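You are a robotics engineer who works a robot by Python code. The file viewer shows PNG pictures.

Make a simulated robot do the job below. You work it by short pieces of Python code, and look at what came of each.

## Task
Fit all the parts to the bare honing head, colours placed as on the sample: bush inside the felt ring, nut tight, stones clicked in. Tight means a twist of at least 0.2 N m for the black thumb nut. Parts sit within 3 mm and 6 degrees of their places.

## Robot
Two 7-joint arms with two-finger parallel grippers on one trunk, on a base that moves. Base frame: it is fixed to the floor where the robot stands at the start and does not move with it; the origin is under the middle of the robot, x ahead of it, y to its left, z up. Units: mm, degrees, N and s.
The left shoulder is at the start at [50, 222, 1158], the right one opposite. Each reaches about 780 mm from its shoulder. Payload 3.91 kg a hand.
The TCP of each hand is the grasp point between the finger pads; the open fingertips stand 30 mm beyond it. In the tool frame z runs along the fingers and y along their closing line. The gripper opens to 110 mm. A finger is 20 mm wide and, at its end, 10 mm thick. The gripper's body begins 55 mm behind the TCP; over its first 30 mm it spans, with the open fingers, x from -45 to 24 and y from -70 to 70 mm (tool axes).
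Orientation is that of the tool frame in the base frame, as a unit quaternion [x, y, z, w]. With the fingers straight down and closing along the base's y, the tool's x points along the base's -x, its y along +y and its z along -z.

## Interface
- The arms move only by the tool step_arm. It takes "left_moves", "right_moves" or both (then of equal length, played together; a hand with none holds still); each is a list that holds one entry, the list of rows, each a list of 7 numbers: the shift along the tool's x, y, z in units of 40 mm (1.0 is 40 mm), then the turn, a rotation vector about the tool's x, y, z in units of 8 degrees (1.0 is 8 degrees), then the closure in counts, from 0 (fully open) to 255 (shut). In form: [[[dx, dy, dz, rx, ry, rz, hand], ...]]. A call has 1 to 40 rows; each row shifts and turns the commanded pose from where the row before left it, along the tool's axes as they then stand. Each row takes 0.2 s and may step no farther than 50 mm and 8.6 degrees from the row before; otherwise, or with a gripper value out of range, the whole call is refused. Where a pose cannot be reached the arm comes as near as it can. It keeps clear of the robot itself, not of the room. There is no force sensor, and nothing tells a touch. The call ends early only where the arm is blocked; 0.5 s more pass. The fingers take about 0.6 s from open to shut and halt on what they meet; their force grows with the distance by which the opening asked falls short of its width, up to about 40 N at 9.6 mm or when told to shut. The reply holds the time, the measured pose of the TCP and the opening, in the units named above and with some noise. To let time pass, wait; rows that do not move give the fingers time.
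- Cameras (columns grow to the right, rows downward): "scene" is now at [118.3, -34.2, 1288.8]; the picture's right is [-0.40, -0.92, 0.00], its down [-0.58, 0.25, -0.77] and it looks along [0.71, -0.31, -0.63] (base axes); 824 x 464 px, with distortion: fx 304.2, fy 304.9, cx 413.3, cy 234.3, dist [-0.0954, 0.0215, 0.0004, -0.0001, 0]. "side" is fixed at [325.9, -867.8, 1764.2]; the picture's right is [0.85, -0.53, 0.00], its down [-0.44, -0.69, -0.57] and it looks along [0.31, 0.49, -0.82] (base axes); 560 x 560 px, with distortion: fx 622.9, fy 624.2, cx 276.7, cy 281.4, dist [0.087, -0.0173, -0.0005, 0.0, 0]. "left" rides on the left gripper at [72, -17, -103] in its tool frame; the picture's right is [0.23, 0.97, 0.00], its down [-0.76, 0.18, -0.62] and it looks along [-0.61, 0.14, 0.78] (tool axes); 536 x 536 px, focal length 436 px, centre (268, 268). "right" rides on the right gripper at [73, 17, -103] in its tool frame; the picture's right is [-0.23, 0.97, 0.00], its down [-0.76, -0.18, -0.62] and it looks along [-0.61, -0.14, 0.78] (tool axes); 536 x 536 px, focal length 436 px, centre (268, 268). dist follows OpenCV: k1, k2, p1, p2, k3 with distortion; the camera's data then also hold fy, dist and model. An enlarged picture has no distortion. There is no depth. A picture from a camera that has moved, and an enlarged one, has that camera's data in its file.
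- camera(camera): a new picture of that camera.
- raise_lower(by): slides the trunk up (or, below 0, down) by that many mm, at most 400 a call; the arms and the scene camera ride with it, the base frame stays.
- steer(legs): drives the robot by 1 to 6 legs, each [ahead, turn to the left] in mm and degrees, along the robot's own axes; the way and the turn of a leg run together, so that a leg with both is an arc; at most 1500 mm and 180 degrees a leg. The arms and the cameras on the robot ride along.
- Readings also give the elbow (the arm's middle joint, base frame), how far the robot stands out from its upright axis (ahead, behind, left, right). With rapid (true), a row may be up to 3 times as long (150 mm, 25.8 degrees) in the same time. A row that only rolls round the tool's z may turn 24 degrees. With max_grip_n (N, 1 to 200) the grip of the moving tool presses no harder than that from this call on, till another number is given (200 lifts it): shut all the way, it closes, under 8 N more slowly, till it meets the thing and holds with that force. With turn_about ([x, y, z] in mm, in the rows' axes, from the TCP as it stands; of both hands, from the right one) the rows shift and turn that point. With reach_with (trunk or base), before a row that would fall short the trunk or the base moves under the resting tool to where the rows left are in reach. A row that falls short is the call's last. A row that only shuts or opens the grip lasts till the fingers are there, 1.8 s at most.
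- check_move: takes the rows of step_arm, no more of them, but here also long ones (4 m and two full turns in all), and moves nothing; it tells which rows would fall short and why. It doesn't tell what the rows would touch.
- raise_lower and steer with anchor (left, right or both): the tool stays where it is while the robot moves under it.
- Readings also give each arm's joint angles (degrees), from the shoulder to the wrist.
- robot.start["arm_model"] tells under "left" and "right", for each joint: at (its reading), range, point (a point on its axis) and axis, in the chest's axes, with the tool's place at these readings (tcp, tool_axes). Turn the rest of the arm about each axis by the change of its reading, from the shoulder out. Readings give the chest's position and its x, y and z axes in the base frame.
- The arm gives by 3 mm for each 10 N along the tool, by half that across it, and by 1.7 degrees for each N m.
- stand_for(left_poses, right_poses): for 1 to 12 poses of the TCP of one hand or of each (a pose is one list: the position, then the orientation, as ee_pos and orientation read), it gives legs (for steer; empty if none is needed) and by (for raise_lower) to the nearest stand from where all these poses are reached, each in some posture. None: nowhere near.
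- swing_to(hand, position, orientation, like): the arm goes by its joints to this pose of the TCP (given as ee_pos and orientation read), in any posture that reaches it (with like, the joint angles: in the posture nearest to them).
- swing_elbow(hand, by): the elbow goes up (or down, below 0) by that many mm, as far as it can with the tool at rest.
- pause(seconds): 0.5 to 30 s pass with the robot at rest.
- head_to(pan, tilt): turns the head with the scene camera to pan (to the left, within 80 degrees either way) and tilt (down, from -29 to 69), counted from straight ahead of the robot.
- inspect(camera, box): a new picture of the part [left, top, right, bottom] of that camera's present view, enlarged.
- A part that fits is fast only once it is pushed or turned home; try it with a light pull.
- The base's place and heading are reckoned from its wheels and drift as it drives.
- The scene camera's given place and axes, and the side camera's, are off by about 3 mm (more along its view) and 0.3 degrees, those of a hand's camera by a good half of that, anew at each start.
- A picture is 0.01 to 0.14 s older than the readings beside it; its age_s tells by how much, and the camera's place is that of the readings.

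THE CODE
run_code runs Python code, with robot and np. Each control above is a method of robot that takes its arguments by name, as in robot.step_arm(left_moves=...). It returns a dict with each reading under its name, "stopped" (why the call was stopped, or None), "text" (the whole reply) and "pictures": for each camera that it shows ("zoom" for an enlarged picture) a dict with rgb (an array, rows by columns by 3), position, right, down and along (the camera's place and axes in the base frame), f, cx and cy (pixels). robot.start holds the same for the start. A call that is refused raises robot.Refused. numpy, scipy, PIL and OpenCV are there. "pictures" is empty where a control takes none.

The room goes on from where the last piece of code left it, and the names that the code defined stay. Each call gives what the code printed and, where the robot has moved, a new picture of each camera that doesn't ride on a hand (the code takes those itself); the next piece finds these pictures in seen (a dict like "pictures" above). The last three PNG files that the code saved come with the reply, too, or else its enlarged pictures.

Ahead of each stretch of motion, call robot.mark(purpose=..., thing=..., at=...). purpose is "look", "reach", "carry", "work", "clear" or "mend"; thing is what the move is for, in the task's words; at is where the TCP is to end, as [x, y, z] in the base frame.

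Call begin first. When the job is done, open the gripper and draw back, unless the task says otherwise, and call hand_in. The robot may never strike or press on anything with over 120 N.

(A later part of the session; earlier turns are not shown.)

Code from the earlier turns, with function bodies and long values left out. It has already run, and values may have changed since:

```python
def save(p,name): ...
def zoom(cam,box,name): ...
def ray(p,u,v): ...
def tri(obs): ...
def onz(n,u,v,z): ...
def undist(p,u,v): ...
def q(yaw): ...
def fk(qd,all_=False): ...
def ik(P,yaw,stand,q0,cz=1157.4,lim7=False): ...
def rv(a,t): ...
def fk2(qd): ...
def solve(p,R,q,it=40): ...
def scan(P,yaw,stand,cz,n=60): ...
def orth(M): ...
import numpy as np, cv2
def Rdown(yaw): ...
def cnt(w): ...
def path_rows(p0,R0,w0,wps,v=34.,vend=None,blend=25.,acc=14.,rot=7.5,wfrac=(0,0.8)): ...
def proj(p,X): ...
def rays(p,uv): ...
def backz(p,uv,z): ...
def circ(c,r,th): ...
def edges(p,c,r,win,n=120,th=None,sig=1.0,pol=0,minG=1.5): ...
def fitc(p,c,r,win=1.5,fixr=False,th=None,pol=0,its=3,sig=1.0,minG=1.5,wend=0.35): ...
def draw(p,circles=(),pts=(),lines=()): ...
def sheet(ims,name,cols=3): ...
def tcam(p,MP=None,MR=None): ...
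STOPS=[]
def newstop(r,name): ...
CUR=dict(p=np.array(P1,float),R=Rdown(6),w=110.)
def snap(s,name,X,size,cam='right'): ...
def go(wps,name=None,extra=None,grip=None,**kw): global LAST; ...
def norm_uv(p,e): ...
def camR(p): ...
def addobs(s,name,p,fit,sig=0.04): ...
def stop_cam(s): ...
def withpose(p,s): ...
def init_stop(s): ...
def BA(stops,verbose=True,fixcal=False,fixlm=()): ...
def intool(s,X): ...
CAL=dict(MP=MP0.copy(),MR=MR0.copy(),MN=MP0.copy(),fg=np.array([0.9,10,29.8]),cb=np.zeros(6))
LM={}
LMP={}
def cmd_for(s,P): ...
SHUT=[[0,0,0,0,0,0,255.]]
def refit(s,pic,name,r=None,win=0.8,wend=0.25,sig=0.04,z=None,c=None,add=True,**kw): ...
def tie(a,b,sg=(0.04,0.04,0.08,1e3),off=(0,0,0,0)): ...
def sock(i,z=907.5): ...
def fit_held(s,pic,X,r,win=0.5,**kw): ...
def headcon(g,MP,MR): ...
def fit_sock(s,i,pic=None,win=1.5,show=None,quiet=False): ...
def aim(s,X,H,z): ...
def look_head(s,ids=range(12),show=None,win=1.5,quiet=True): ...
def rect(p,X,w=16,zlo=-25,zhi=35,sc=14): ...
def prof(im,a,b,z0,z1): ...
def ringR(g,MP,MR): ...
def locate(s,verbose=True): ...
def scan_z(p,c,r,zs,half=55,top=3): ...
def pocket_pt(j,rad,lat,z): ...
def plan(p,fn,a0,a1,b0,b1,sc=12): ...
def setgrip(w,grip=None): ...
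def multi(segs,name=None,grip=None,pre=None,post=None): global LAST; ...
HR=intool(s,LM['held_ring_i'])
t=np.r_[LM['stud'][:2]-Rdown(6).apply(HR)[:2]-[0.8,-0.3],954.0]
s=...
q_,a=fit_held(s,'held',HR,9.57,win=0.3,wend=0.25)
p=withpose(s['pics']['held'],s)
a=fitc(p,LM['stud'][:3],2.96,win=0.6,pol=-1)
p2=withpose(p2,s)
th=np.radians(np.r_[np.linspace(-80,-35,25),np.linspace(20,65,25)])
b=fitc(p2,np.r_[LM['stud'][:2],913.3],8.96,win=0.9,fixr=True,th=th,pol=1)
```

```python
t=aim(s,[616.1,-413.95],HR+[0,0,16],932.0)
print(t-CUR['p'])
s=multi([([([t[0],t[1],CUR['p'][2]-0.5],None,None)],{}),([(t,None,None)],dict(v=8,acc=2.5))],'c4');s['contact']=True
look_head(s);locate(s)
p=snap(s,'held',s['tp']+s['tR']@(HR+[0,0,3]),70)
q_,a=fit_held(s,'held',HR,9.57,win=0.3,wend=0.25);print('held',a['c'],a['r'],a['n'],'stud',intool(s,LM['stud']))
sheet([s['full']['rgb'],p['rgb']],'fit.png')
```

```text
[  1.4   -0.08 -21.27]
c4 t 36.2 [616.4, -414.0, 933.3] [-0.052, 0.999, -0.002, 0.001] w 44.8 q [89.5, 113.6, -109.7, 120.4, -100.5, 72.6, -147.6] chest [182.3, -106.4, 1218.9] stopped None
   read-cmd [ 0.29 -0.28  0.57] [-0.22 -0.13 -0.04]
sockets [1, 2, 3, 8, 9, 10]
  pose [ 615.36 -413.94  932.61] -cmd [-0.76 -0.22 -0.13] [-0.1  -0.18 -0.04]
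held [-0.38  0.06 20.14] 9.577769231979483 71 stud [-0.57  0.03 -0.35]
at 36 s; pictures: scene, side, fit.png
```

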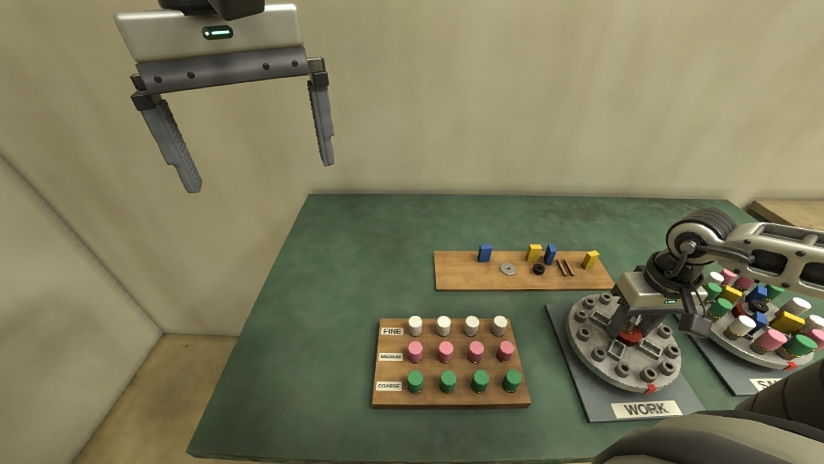

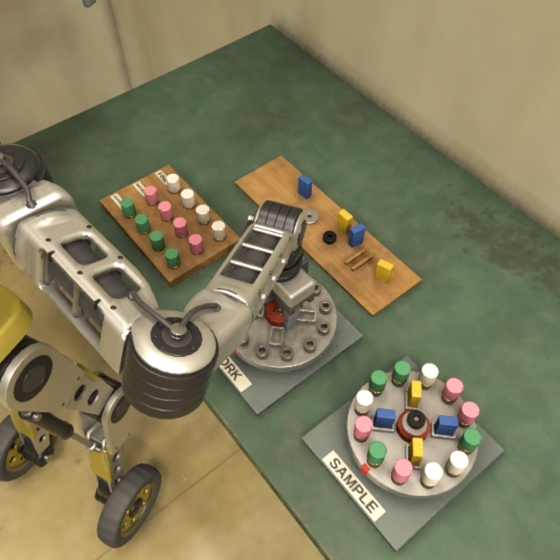

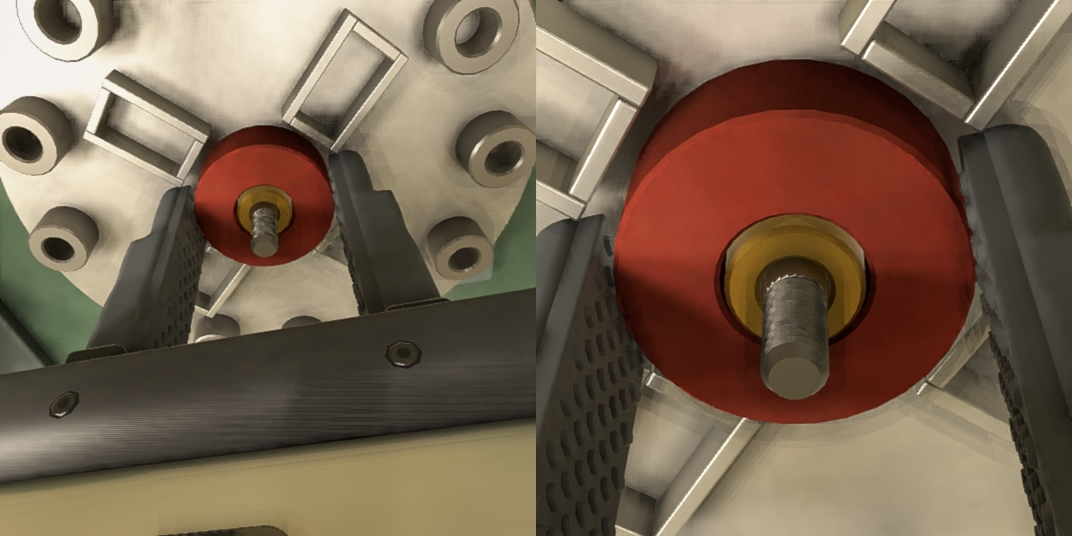

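```python
robot.mark(purpose='clear',thing='felt ring',at=[615,-414,975])
setgrip(52)
robot.mark(purpose='reach',thing='washer',at=[795.4,-238.2,888.3])
W_=LM['washer'][:2]
s=go([(CUR['p']+[0,0,58],None,52),([W_[0]-14,W_[1]-12,975],None,48),([*W_,935],None,48),([*W_,901],None,48)],'d1',blend=22,v=45,vend=9)
init_stop(s);ims_=[]
p=snap(s,'washer',LM['washer'][:3],50)
a=refit(s,'washer','washer',win=1.5);b=refit(s,'washer','washer_i',win=0.3,c=a['c'],r=LM['washer_i'][3]);ims_.append(draw(p,pts=[a['e'],b['e']]));print(a['c'],b['c'],a['r'],b['r'])
p=snap(s,'nut',LM['nut'][:3],40);ims_.append(draw(withpose(p,s),circles=[(LM['nut'][:3],12.6),(LM['nut'][:3],4.27)]))
sheet([s['full']['rgb']]+ims_,'fit.png')
```

```text
d1 t 39.4 [795.1, -237.6, 900.9] [-0.052, 0.999, -0.002, 0.0] w 47.9 q [81.9, 62.6, -103.4, 79.0, -89.9, 69.1, -139.2] chest [182.4, -107.2, 1219.4] stopped None
   read-cmd [-0.2   0.54 -0.1 ] [-0.23 -0.01 -0.04]
[ 794.86 -238.58  862.41] [ 794.89 -238.59  862.41] 17.89314518062176 4.542299554101016
at 39 s; pictures: scene, side, fit.png
```

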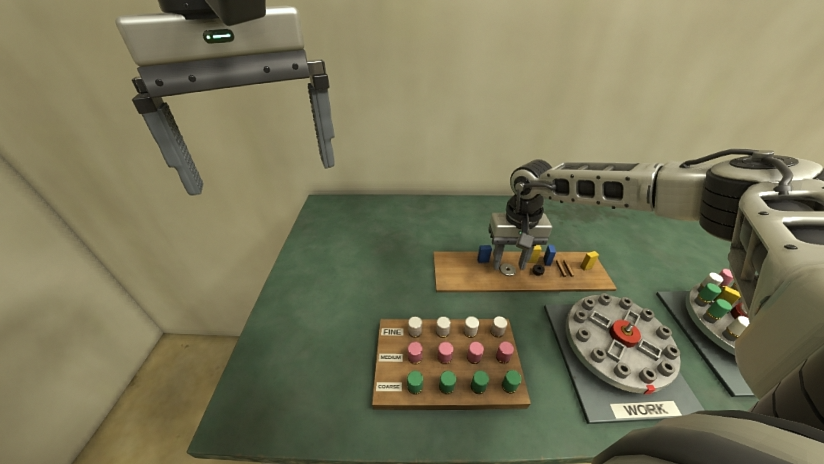

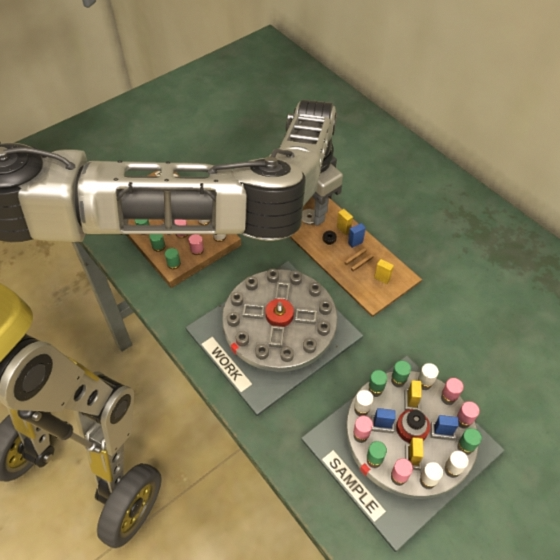

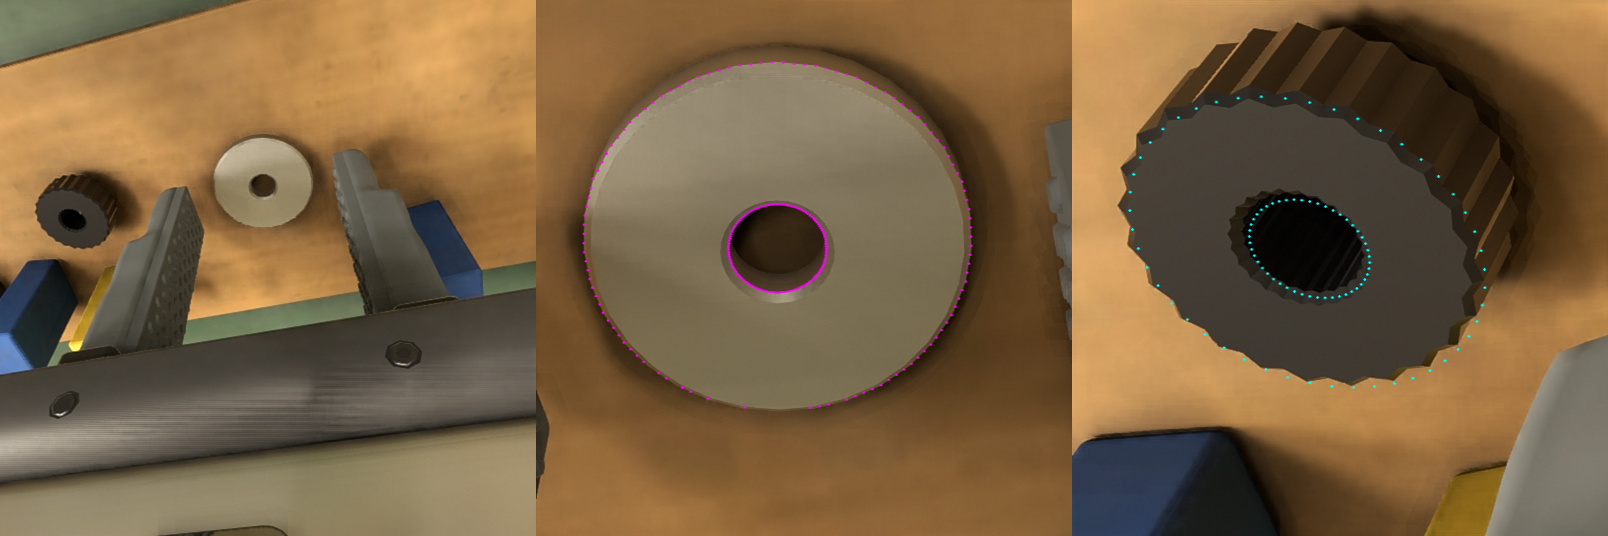

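```python
for x in STOPS[:-1]: x.get('obs',{}).pop('washer_i',None)
a=refit(s,'nut','nut',win=1.2,wend=0.6,sig=0.12);b=refit(s,'nut','nut_i',c=a['c'],r=4.27,win=0.4,wend=0.35,sig=0.08);print(a['c'],a['r'],b['c'],b['r'])
LMP.pop('nut');LMP.pop('nut_i')
BA(STOPS,verbose=False);print(s['tp']-s['cmd'][0],intool(s,LM['washer']),LM['washer'],LM['washer_i'],LM['nut'],LM['nut_i'])
bz=scan_z(withpose(s['pics']['washer'],s),LM['washer'],LM['washer'][3],np.arange(855,861,.1));print(bz)
print('nut base',scan_z(withpose(s['pics']['nut'],s),LM['nut'],12.65,np.arange(853,864,.1)))
```

```text
[ 794.16 -305.74  873.02] 12.654079346139111 [ 794.16 -305.75  873.02] 4.261701289507421
[-0.48  0.48 -0.55] [-0.32 -0.48 37.8 ] [ 795.25 -238.19  862.66   17.83] [ 795.26 -238.2   862.68    4.53] [ 795.28 -306.07  871.9    12.74] [ 795.28 -306.06  871.89    4.28]
[(859.3, 2.23), (858.0, 1.83), (855.8, 0.87)]
nut base [(862.2, 4.66), (861.9, 4.56), (859.0, 2.28)]
at 39 s; pictures: none, as the robot has not moved
```

```python
t=cmd_for(s,[*LM['washer'][:2],s['tp'][2]-11.6])
s=go([(t,None,42)],'d2',extra=SHUT,grip=20,v=8,acc=4);CUR['w']=0;s['contact']=True
init_stop(s)
p=snap(s,'washer',LM['washer'][:3],50);snap(s,'nut',LM['nut'][:3],40)
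a=refit(s,'washer','held_washer',c=LM['washer'],r=LM['washer'][3],win=1.5);b=refit(s,'washer','held_washer_i',c=a['c'],r=LM['washer_i'][3],win=0.3)
tie('held_washer','washer',sg=(2,2,0.05,0.005));tie('held_washer_i','held_washer')
a2_=refit(s,'nut','nut',win=1.5,wend=0.6,sig=0.12);b2_=refit(s,'nut','nut_i',c=a2_['c'],r=4.27,win=0.4,wend=0.35,sig=0.08)
BA(STOPS,verbose=False);HW=intool(s,LM['held_washer']);print(HW,s['tp'],s['tp']-s['cmd'][0],LM['held_washer'],LM['held_washer_i'],a['r'],a['n'])
sheet([s['full']['rgb'],draw(p,pts=[a['e'],b['e']])],'fit.png')
```

```text
d2 t 41.3 [795.2, -237.0, 889.3] [-0.051, 0.999, -0.002, 0.0] w 32.8 q [80.3, 61.7, -103.6, 77.5, -89.9, 67.5, -139.6] chest [182.3, -107.2, 1219.4] stopped None
   read-cmd [-0.53  1.67 -0.1 ] [-0.23 -0.01 -0.16]
[ 0.92  0.21 25.88] [ 795.78 -237.63  888.71] [ 0.06  1.04 -0.69] [ 794.89 -237.59  862.83   17.83] [ 794.9  -237.63  862.87    4.54] 17.931965092416636 88
at 41 s; pictures: scene, side, fit.png
```

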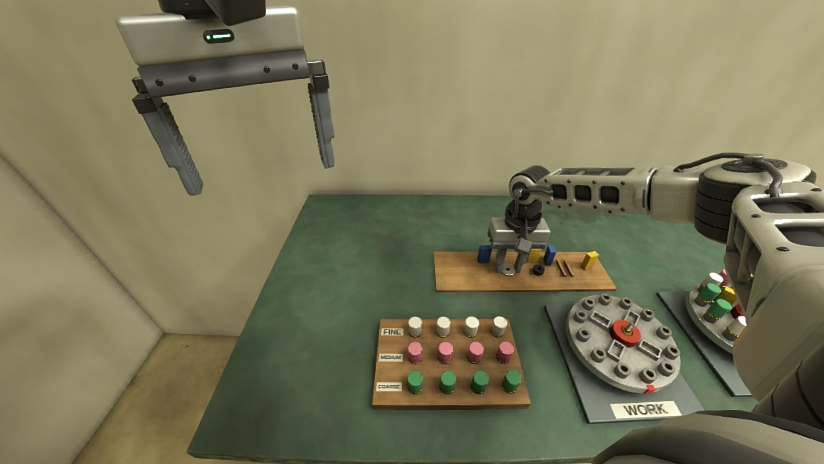

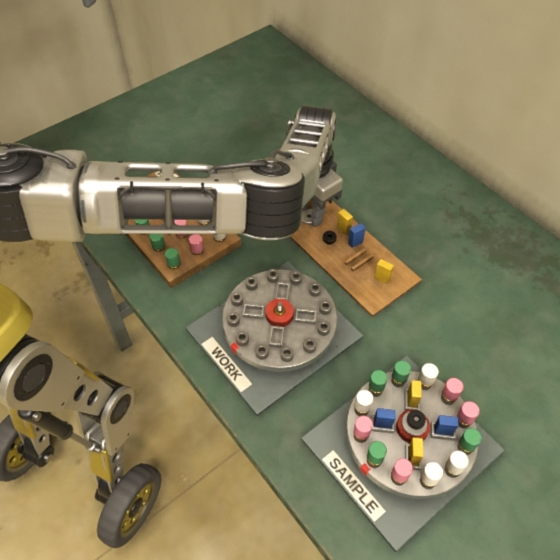

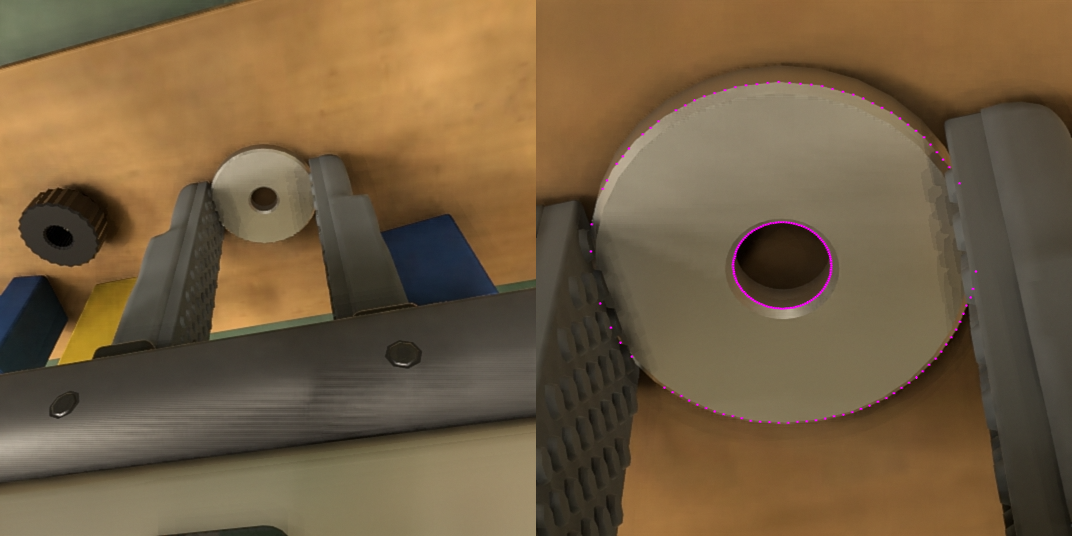

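```python
robot.mark(purpose='carry',thing='washer',at=[616,-414,944])
t=np.r_[LM['stud'][:2]-Rdown(6).apply(HW)[:2],967.0]
s=go([(CUR['p']+[-5,0,70],None,None),(t+[10,10,30],None,None),(t,None,None)],'d3',blend=35,v=42,vend=6)
look_head(s);locate(s)
p=snap(s,'held',s['tp']+s['tR']@(HW+[0,0,3]),56)
q_,a=fit_held(s,'held',HW,17.83,win=0.6,wend=0.25);q_,b=fit_held(s,'held',a['c'],4.54,win=0.3,wend=0.25);print('held',a['c'],a['r'],a['n'],b['c'],b['r'],'stud',intool(s,LM['stud']))
sheet([s['full']['rgb'],draw(q_,pts=[a['e'],b['e']])],'fit.png')
```

```text
d3 t 44.3 [616.4, -414.7, 967.1] [-0.051, 0.999, -0.002, 0.0] w 32.8 q [91.8, 115.5, -104.2, 121.9, -97.6, 79.8, -148.8] chest [181.9, -108.4, 1219.2] stopped None
   read-cmd [-0.6  -0.75  0.1 ] [-0.23 -0.01 -0.16]
sockets [2, 3, 8, 9]
  pose [ 616.65 -415.16  966.8 ] -cmd [-0.35 -1.22 -0.2 ] [-0.16 -0.11 -0.11]
held [ 0.88  0.14 25.88] 17.888720963661093 84 [ 0.86  0.14 25.88] 4.5705962507408335 stud [ 0.5   1.48 33.43]
at 44 s; pictures: scene, side, fit.png
```

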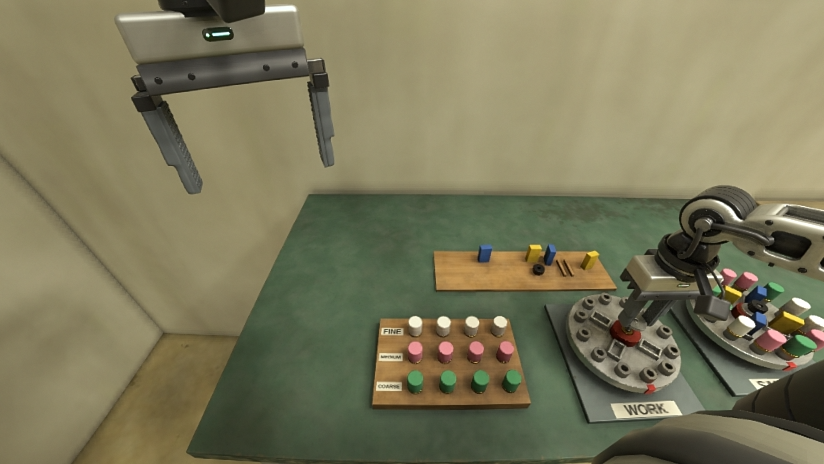

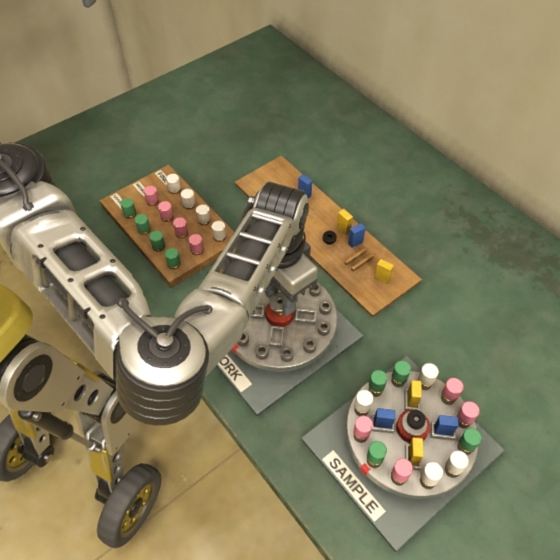

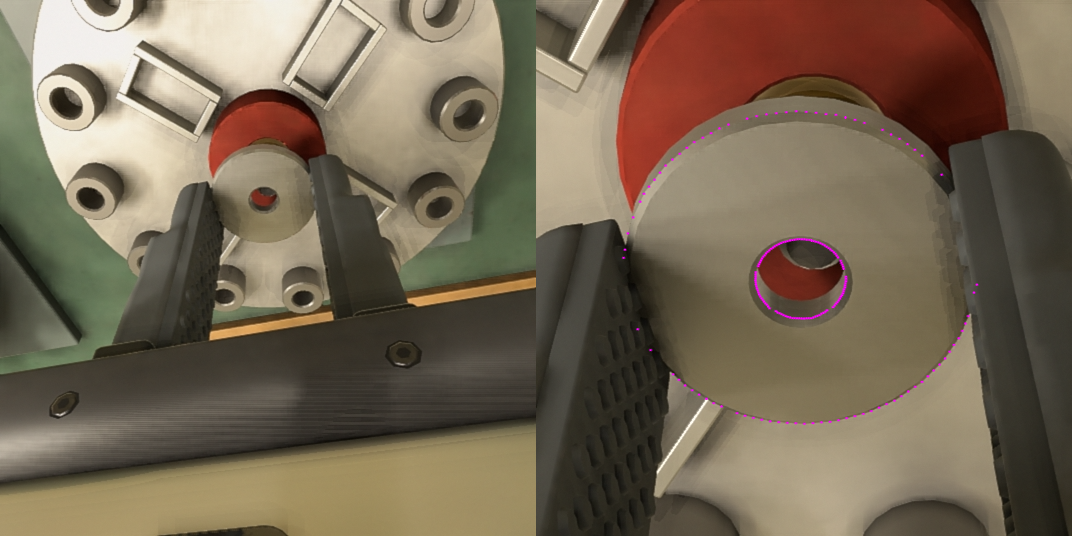

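```python
HW=np.array([0.87,0.14,25.88])
t=aim(s,LM['stud'],HW+[0,0,4],944.3)
print(t-CUR['p'])
s=multi([([([t[0],t[1],CUR['p'][2]-0.5],None,None)],{}),([(t,None,None)],dict(v=7,acc=2))],'d4');s['contact']=True
look_head(s);locate(s)
p=snap(s,'held',s['tp']+s['tR']@(HW+[0,0,0]),60)
q_,a=fit_held(s,'held',HW,17.83,win=0.6,wend=0.25);print('held',a['c'],a['r'],a['n'],'stud',intool(s,LM['stud']))
sheet([s['full']['rgb'],p['rgb']],'fit.png')
```

```text
[  0.23   1.36 -22.5 ]
d4 t 46.2 [617.4, -413.5, 944.6] [-0.051, 0.999, -0.002, 0.0] w 32.8 q [90.7, 114.3, -107.5, 121.2, -99.3, 75.8, -147.8] chest [181.8, -106.6, 1215.9] stopped None
   read-cmd [ 0.17 -0.92  0.1 ] [-0.23 -0.01 -0.16]
sockets [2, 3, 8, 9, 10]
  pose [ 616.6  -413.24  944.57] -cmd [-0.64 -0.65  0.08] [-0.17 -0.12 -0.14]
held [ 0.87  0.14 25.88] 17.90900716880566 92 stud [ 0.61 -0.5  11.21]
at 46 s; pictures: scene, side, fit.png
```

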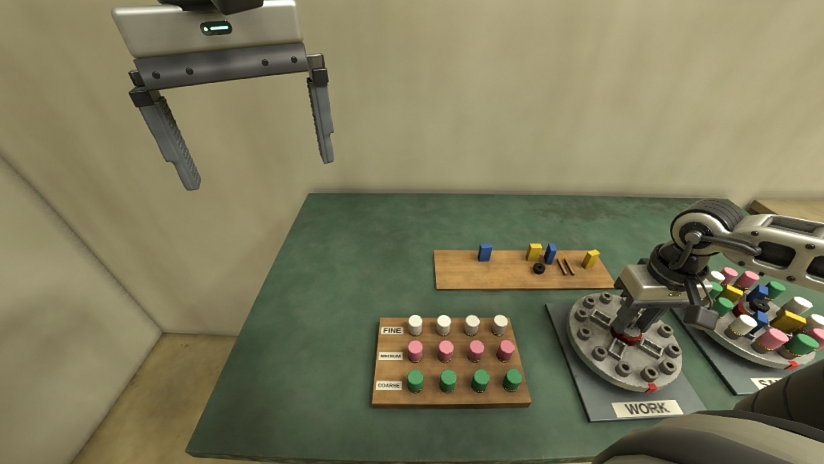

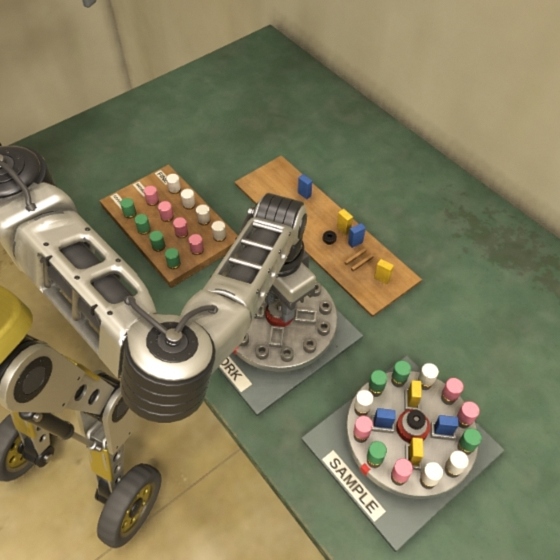

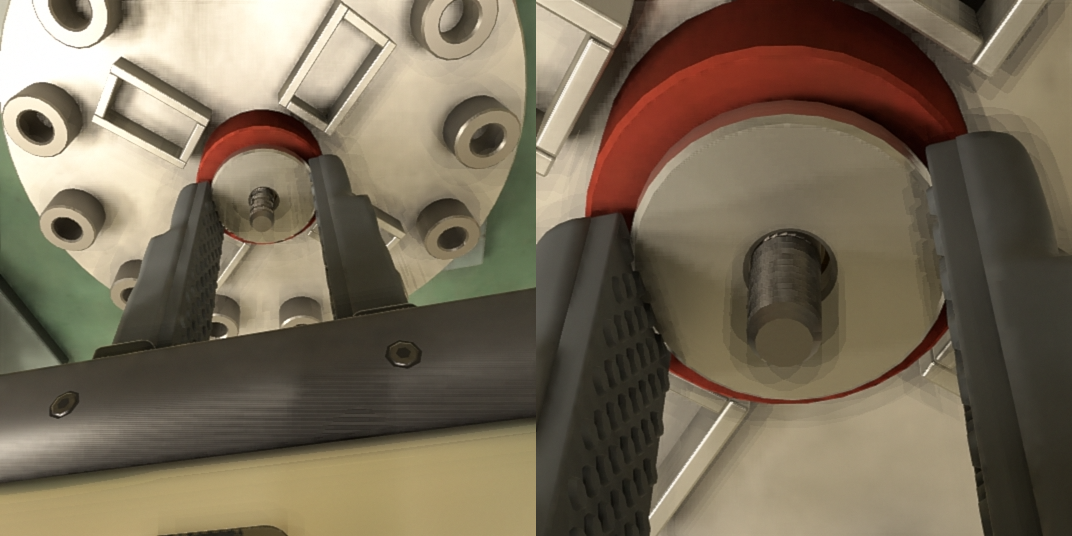

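```python
robot.mark(purpose='clear',thing='washer',at=[616.5,-413.5,975])
setgrip(43)
robot.mark(purpose='reach',thing='thumb nut',at=[795.3,-306.1,891])
N_=LM['nut'][:2]
s=go([(CUR['p']+[0,0,48],None,43),([N_[0]-14,N_[1]-8,975],None,38),([*N_,940],None,38),([*N_,909],None,38)],'e1',blend=22,v=45,vend=9)
init_stop(s)
p=snap(s,'nut',LM['nut'][:3],40)
a=refit(s,'nut','nut',win=1.5,wend=0.6,sig=0.12);b=refit(s,'nut','nut_i',c=a['c'],r=4.27,win=0.4,wend=0.35,sig=0.08);print(a['c'],a['r'],b['c'],b['r'])
BA(STOPS,verbose=False);print(s['tp']-s['cmd'][0],intool(s,LM['nut']),LM['nut'],LM['nut_i'])
print('nut base',scan_z(withpose(s['pics']['nut'],s),LM['nut'],12.7,np.arange(853,866,.1)))
z1=robot.inspect(camera='side',box=[233,268,327,362])['pictures']['zoom']
sheet([s['full']['rgb'],draw(p,pts=[a['e'],b['e']]),z1['rgb']],'fit.png')
```

```text
e1 t 49.5 [792.5, -306.7, 908.3] [-0.051, 0.999, -0.001, 0.0] w 37.8 q [84.2, 71.7, -105.8, 80.4, -88.3, 68.8, -147.2] chest [182.2, -106.8, 1219.1] stopped None
   read-cmd [-2.59 -0.81 -0.7 ] [-0.11 -0.01 -0.16]
[ 793.98 -305.89  872.33] 12.621471545966202 [ 794.1  -305.8   872.33] 4.257136497180279
[-2.1  -0.87 -0.05] [-1.89  0.82 36.5 ] [ 794.84 -305.8   872.45   12.7 ] [ 794.84 -305.76  872.46    4.27]
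nut base [(863.3, 3.61), (858.9, 2.14), (855.1, 0.64)]
at 49 s; pictures: scene, side, fit.png
```

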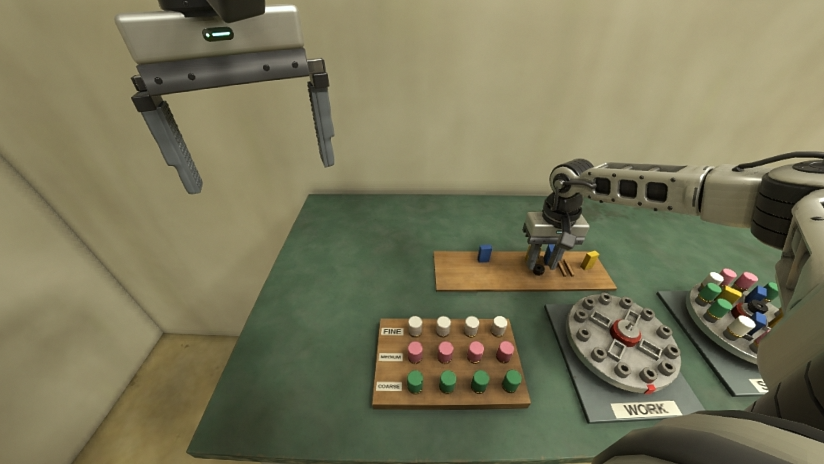

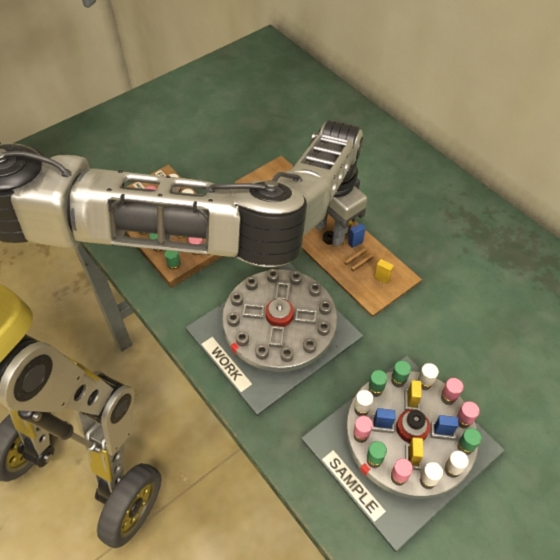

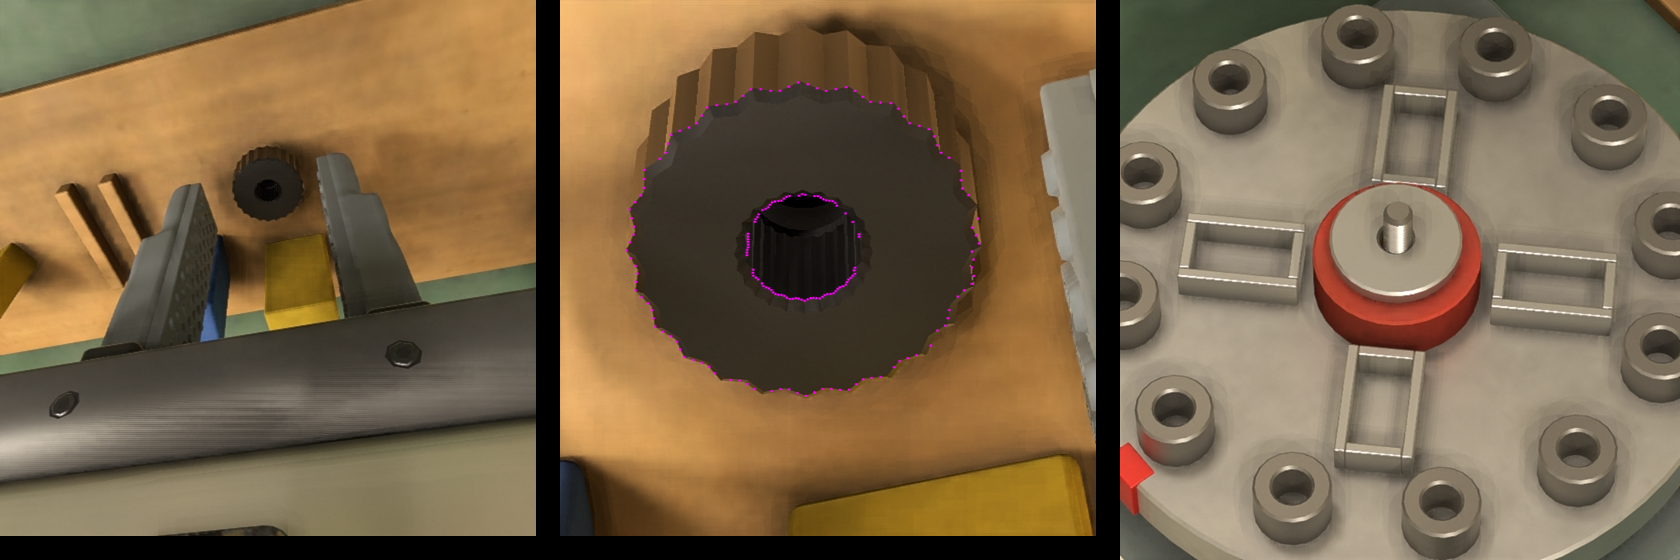

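```python
t=cmd_for(s,[*LM['nut'][:2],891.6])
s=go([(t+[0,0,9],None,34),(t,None,32)],'e2',extra=SHUT,grip=25,blend=5,v=10,acc=5);CUR['w']=0;s['contact']=True
init_stop(s)
p=snap(s,'nut',LM['nut'][:3],40)
def fit_ring_tool(s,pic,X,r,win=1.0,wend=0.3,**kw):
    """circle of known radius in the tool frame, depth from its size"""
    q=tcam(s['pics'][pic],CAL['MP'],CAL['MR']);a=fitc(q,X,r,win=win,wend=wend,fixr=True,**kw);a=fitc(q,a['c'],r,win=wend,wend=wend,its=2,**kw)
    return q,a,q['position']+(a['c']-q['position'])*r/a['r']
q_,a,X=fit_ring_tool(s,'nut',[0,0,19.2],12.7,win=1.5,wend=0.6);q_,b,X2=fit_ring_tool(s,'nut',a['c'],4.27,win=0.4,wend=0.35)
print(a['c'],a['r'],X,b['c'],b['r'],X2,s['tp'],s['tp']-s['cmd'][0])
sheet([s['full']['rgb'],draw(p,pts=[a['e'],b['e']])],'fit.png')
```

```text
e2 t 51.5 [796.4, -305.1, 891.7] [-0.051, 0.999, -0.001, -0.001] w 23.2 q [81.9, 69.9, -106.0, 77.9, -87.8, 66.4, -147.9] chest [182.3, -106.8, 1219.1] stopped None
   read-cmd [-0.53 -0.17  0.05] [-0.12  0.11 -0.16]
[ 1.16 -0.29 19.2 ] 12.64079695951385 [ 0.83 -0.38 19.77] [ 1.02 -0.03 19.2 ] 4.273398886171765 [ 1.07 -0.01 19.1 ] [ 796.49 -305.6   891.61] [-0.45 -0.67 -0.04]
at 52 s; pictures: scene, side, fit.png
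```

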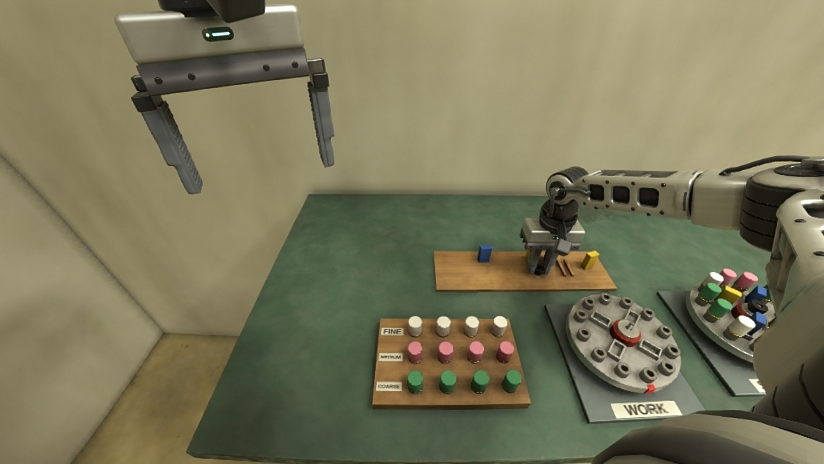

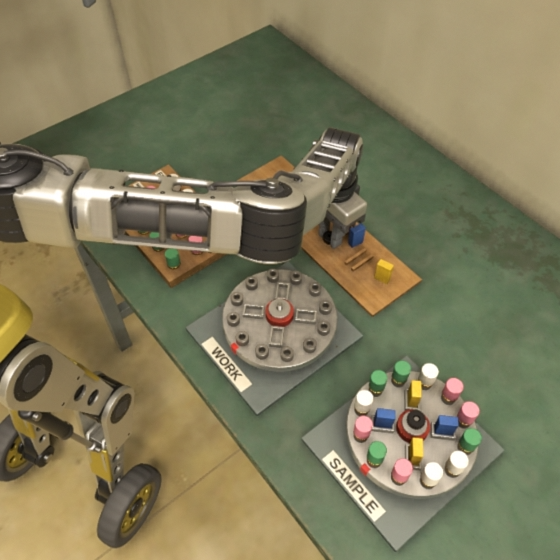

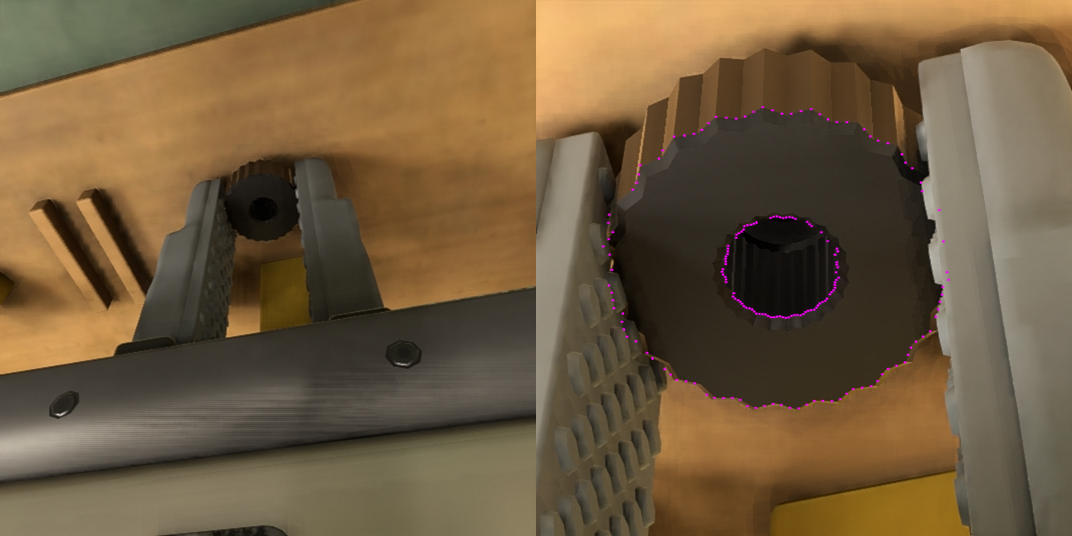

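```python
HN=np.array([1.05,0.0,19.15])
robot.mark(purpose='carry',thing='thumb nut',at=[616.8,-413.5,964])
t=np.r_[LM['stud'][:2]-Rdown(22).apply(HN)[:2]+[0.5,0.5],969.5]
s=go([(CUR['p']+[-6,0,70],None,None),(t+[10,8,30],Rdown(22),None),(t,None,None)],'e3',blend=35,v=42,vend=6)
look_head(s);BA(STOPS,verbose=False);print(s['tp']-s['cmd'][0],CAL['MP'],LM['stud'],LM['k2'])
p=snap(s,'held',s['tp']+s['tR']@(HN+[0,0,6]),50)
q_,b,X2=fit_ring_tool(s,'held',HN,4.27,win=0.4,wend=0.35);print(b['c'],b['r'],'stud',intool(s,LM['stud']))
sheet([s['full']['rgb'],draw(q_,pts=[b['e']])],'fit.png')
```

```text
e3 t 54.4 [617.2, -412.8, 970.0] [-0.19, 0.982, 0.0, 0.002] w 23.1 q [93.8, 115.6, -104.8, 122.3, -97.7, 81.1, -164.6] chest [182.3, -106.9, 1219.1] stopped None
   read-cmd [-0.35  0.06  0.5 ] [ 0.04 -0.22 -0.1 ]
sockets [2, 3, 4, 8, 9, 10]
[-0.37  0.4   0.73] [  72.18   17.67 -102.99] [ 616.14 -413.75  933.41    2.98] [ 585.56 -482.99  910.47    9.69]
[ 1.12 -0.03 19.15] 4.329891396898729 stud [ 1.56 -0.76 36.81]
at 54 s; pictures: scene, side, fit.png
```

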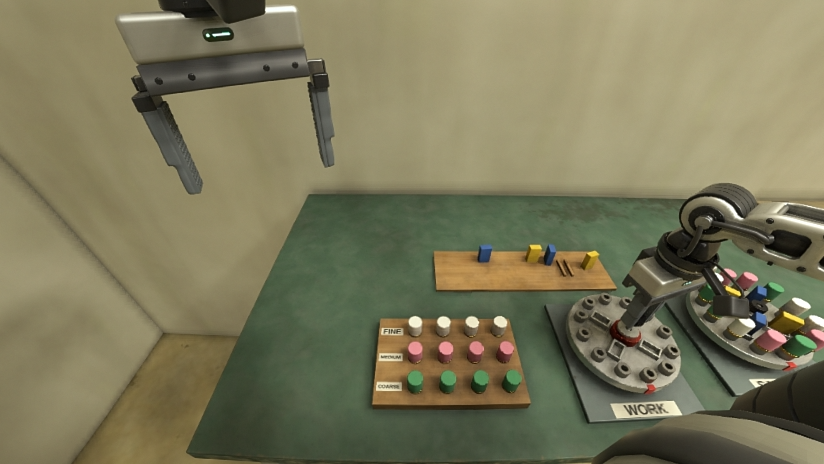

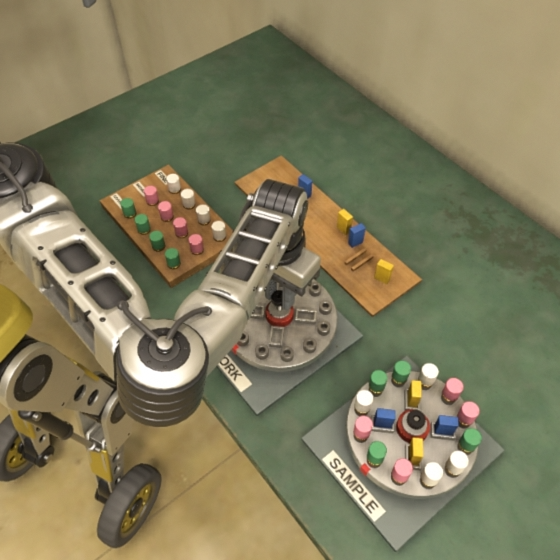

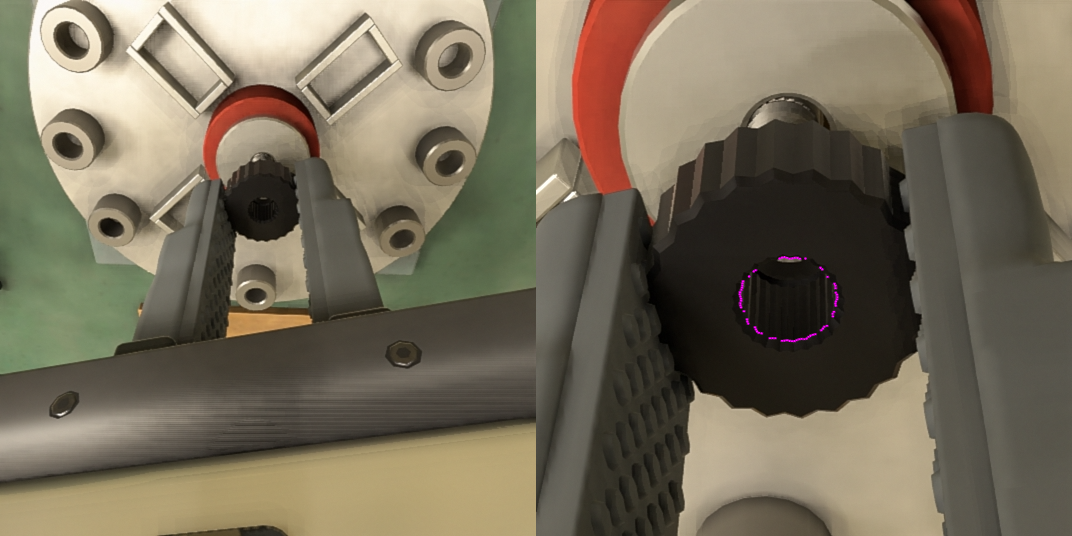

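```python
t=aim(s,LM['stud'],HN+[0,0,14],963.6)
print(t-CUR['p'])
s=multi([([([t[0],t[1],CUR['p'][2]-0.8],None,None)],{}),([(t,None,None)],dict(v=3,acc=1.5))],'e4');s['contact']=True
look_head(s);locate(s)
p=snap(s,'held',s['tp']+s['tR']@(HN+[0,0,6]),50)
q_,b,X2=fit_ring_tool(s,'held',HN,4.27,win=0.4,wend=0.35);print(b['c'],b['r'],'stud',intool(s,LM['stud']))
sheet([s['full']['rgb'],draw(q_,pts=[b['e']])],'fit.png')
```

```text
[-0.18 -0.9  -6.63]
e4 t 55.7 [617.5, -413.1, 963.2] [-0.19, 0.982, 0.0, 0.001] w 23.1 q [93.2, 115.4, -105.8, 121.8, -98.2, 79.7, -164.7] chest [182.3, -106.8, 1219.1] stopped None
   read-cmd [0.13 0.66 0.33] [ 0.02 -0.11 -0.1 ]
sockets [2, 3, 4, 8, 9, 10]
  pose [ 617.14 -413.6   963.54] -cmd [-0.22  0.16  0.67] [-0.05 -0.15 -0.06]
[ 1.07 -0.04 19.15] 4.293034389200778 stud [ 1.05  0.28 30.12]
at 56 s; pictures: scene, side, fit.png
```

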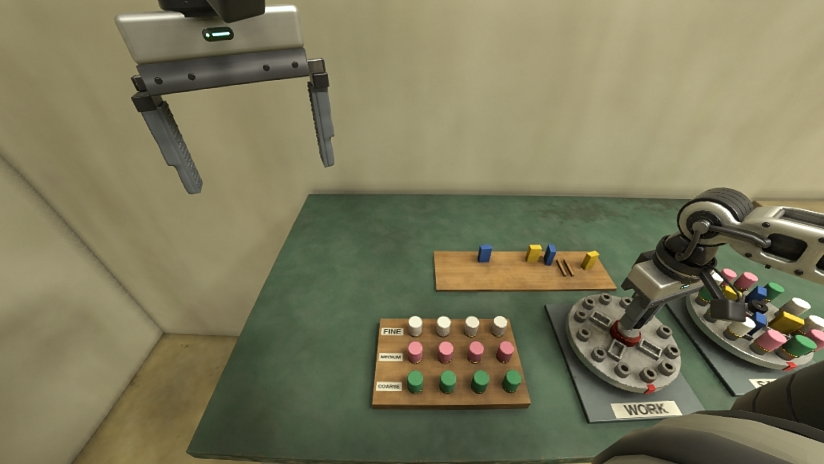

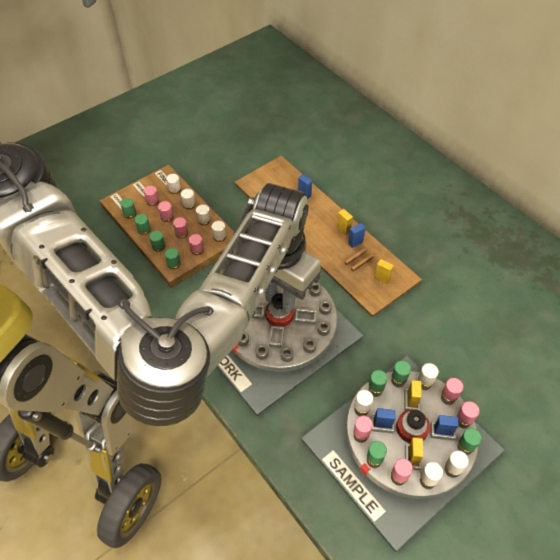

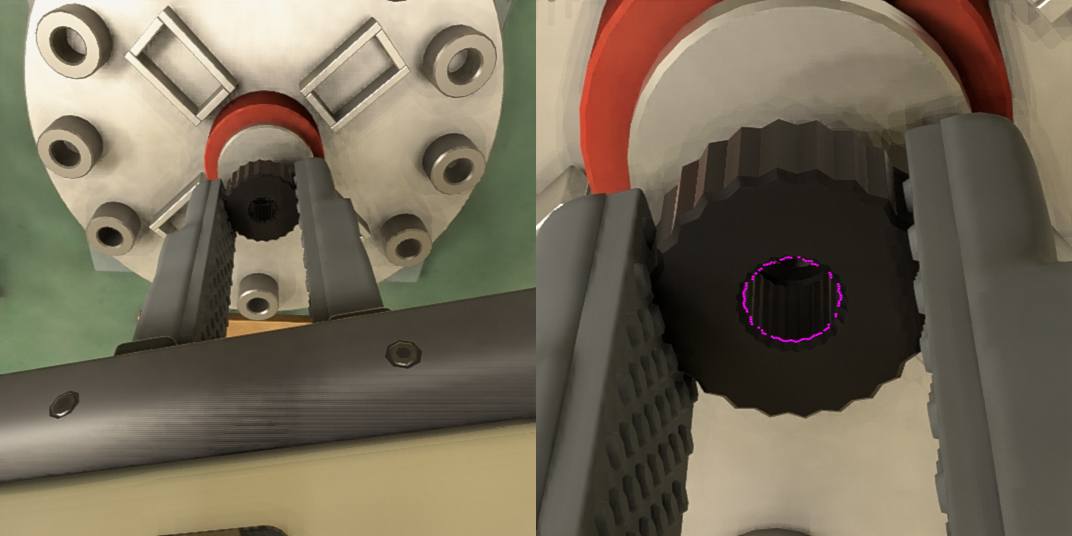

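```python
s=multi([([(CUR['p']+[-0.1,0.2,-3.5],None,None)],dict(v=3,acc=1.5))],'e5');s['contact']=True
look_head(s);locate(s)
p=snap(s,'held',s['tp']+s['tR']@(HN+[0,0,6]),50)
q_,b,X2=fit_ring_tool(s,'held',HN,4.27,win=0.4,wend=0.35);print(b['c'],b['r'],'stud',intool(s,LM['stud']))
sheet([s['full']['rgb'],draw(q_,pts=[b['e']])],'fit.png')
```

```text
e5 t 56.6 [617.2, -413.9, 959.5] [-0.19, 0.982, 0.0, 0.001] w 23.1 q [92.9, 115.2, -106.5, 121.6, -98.5, 78.8, -164.6] chest [182.3, -106.8, 1219.1] stopped None
   read-cmd [-0.07 -0.34  0.13] [ 0.02 -0.11 -0.1 ]
sockets [2, 3, 4, 8, 9, 10]
  pose [ 617.51 -413.45  959.49] -cmd [0.25 0.11 0.12] [-0.01 -0.2  -0.06]
[ 1.07 -0.03 19.15] 4.303169360548249 stud [ 1.47  0.26 26.07]
at 57 s; pictures: scene, side, fit.png
```

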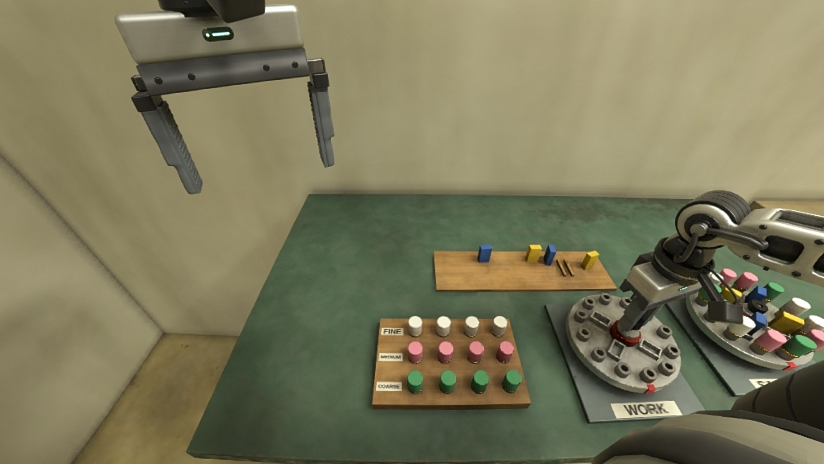

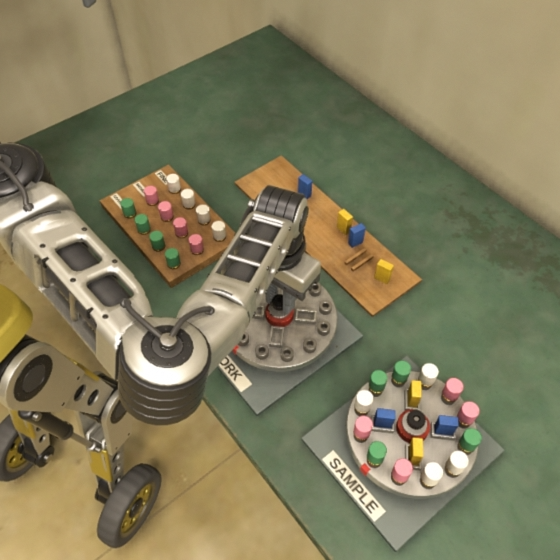

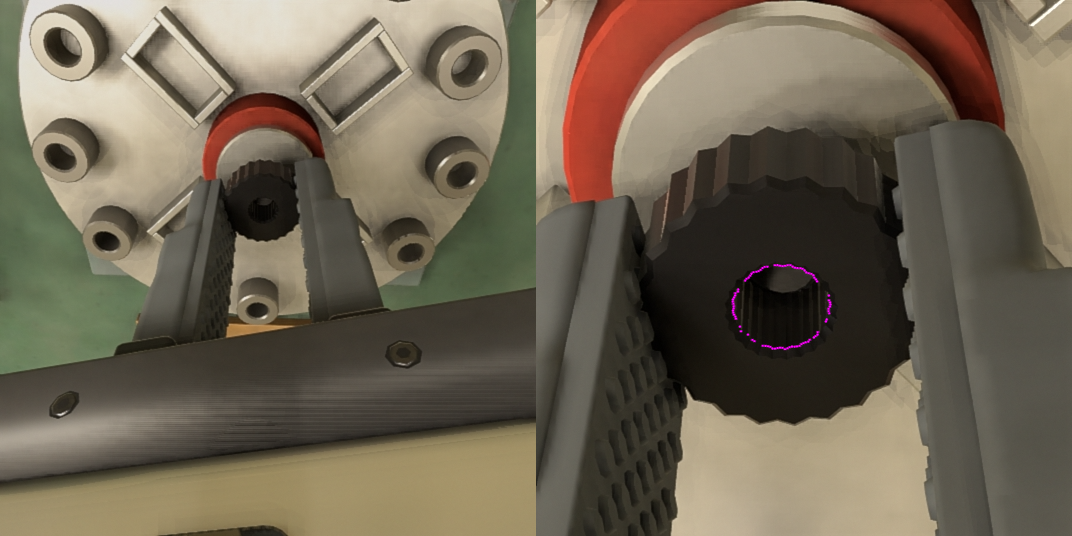

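```python
s=multi([([(CUR['p']+[-0.4,0.1,-5.0],None,None)],dict(v=3,acc=1.5))],'e6');s['contact']=True
look_head(s);locate(s)
p=snap(s,'held',s['tp']+s['tR']@(HN+[0,0,6]),50)
q_,b,X2=fit_ring_tool(s,'held',HN,4.27,win=0.4,wend=0.35);print(b['c'],b['r'],'stud',intool(s,LM['stud']))
sheet([s['full']['rgb'],draw(q_,pts=[b['e']])],'fit.png')
```

```text
e6 t 57.5 [617.5, -413.4, 956.8] [-0.19, 0.982, 0.0, 0.002] w 23.1 q [92.6, 115.0, -106.8, 121.4, -98.7, 78.2, -164.5] chest [181.8, -106.3, 1219.3] stopped None
   read-cmd [0.63 0.06 2.43] [ 0.04 -0.22 -0.1 ]
sockets [2, 3, 4, 8, 9, 10]
  pose [ 617.67 -413.25  957.62] -cmd [0.8  0.21 3.25] [-0.03 -0.25 -0.07]
[ 1.07 -0.01 19.15] 4.271414221372326 stud [ 1.69  0.15 24.2 ]
at 58 s; pictures: scene, side, fit.png
```

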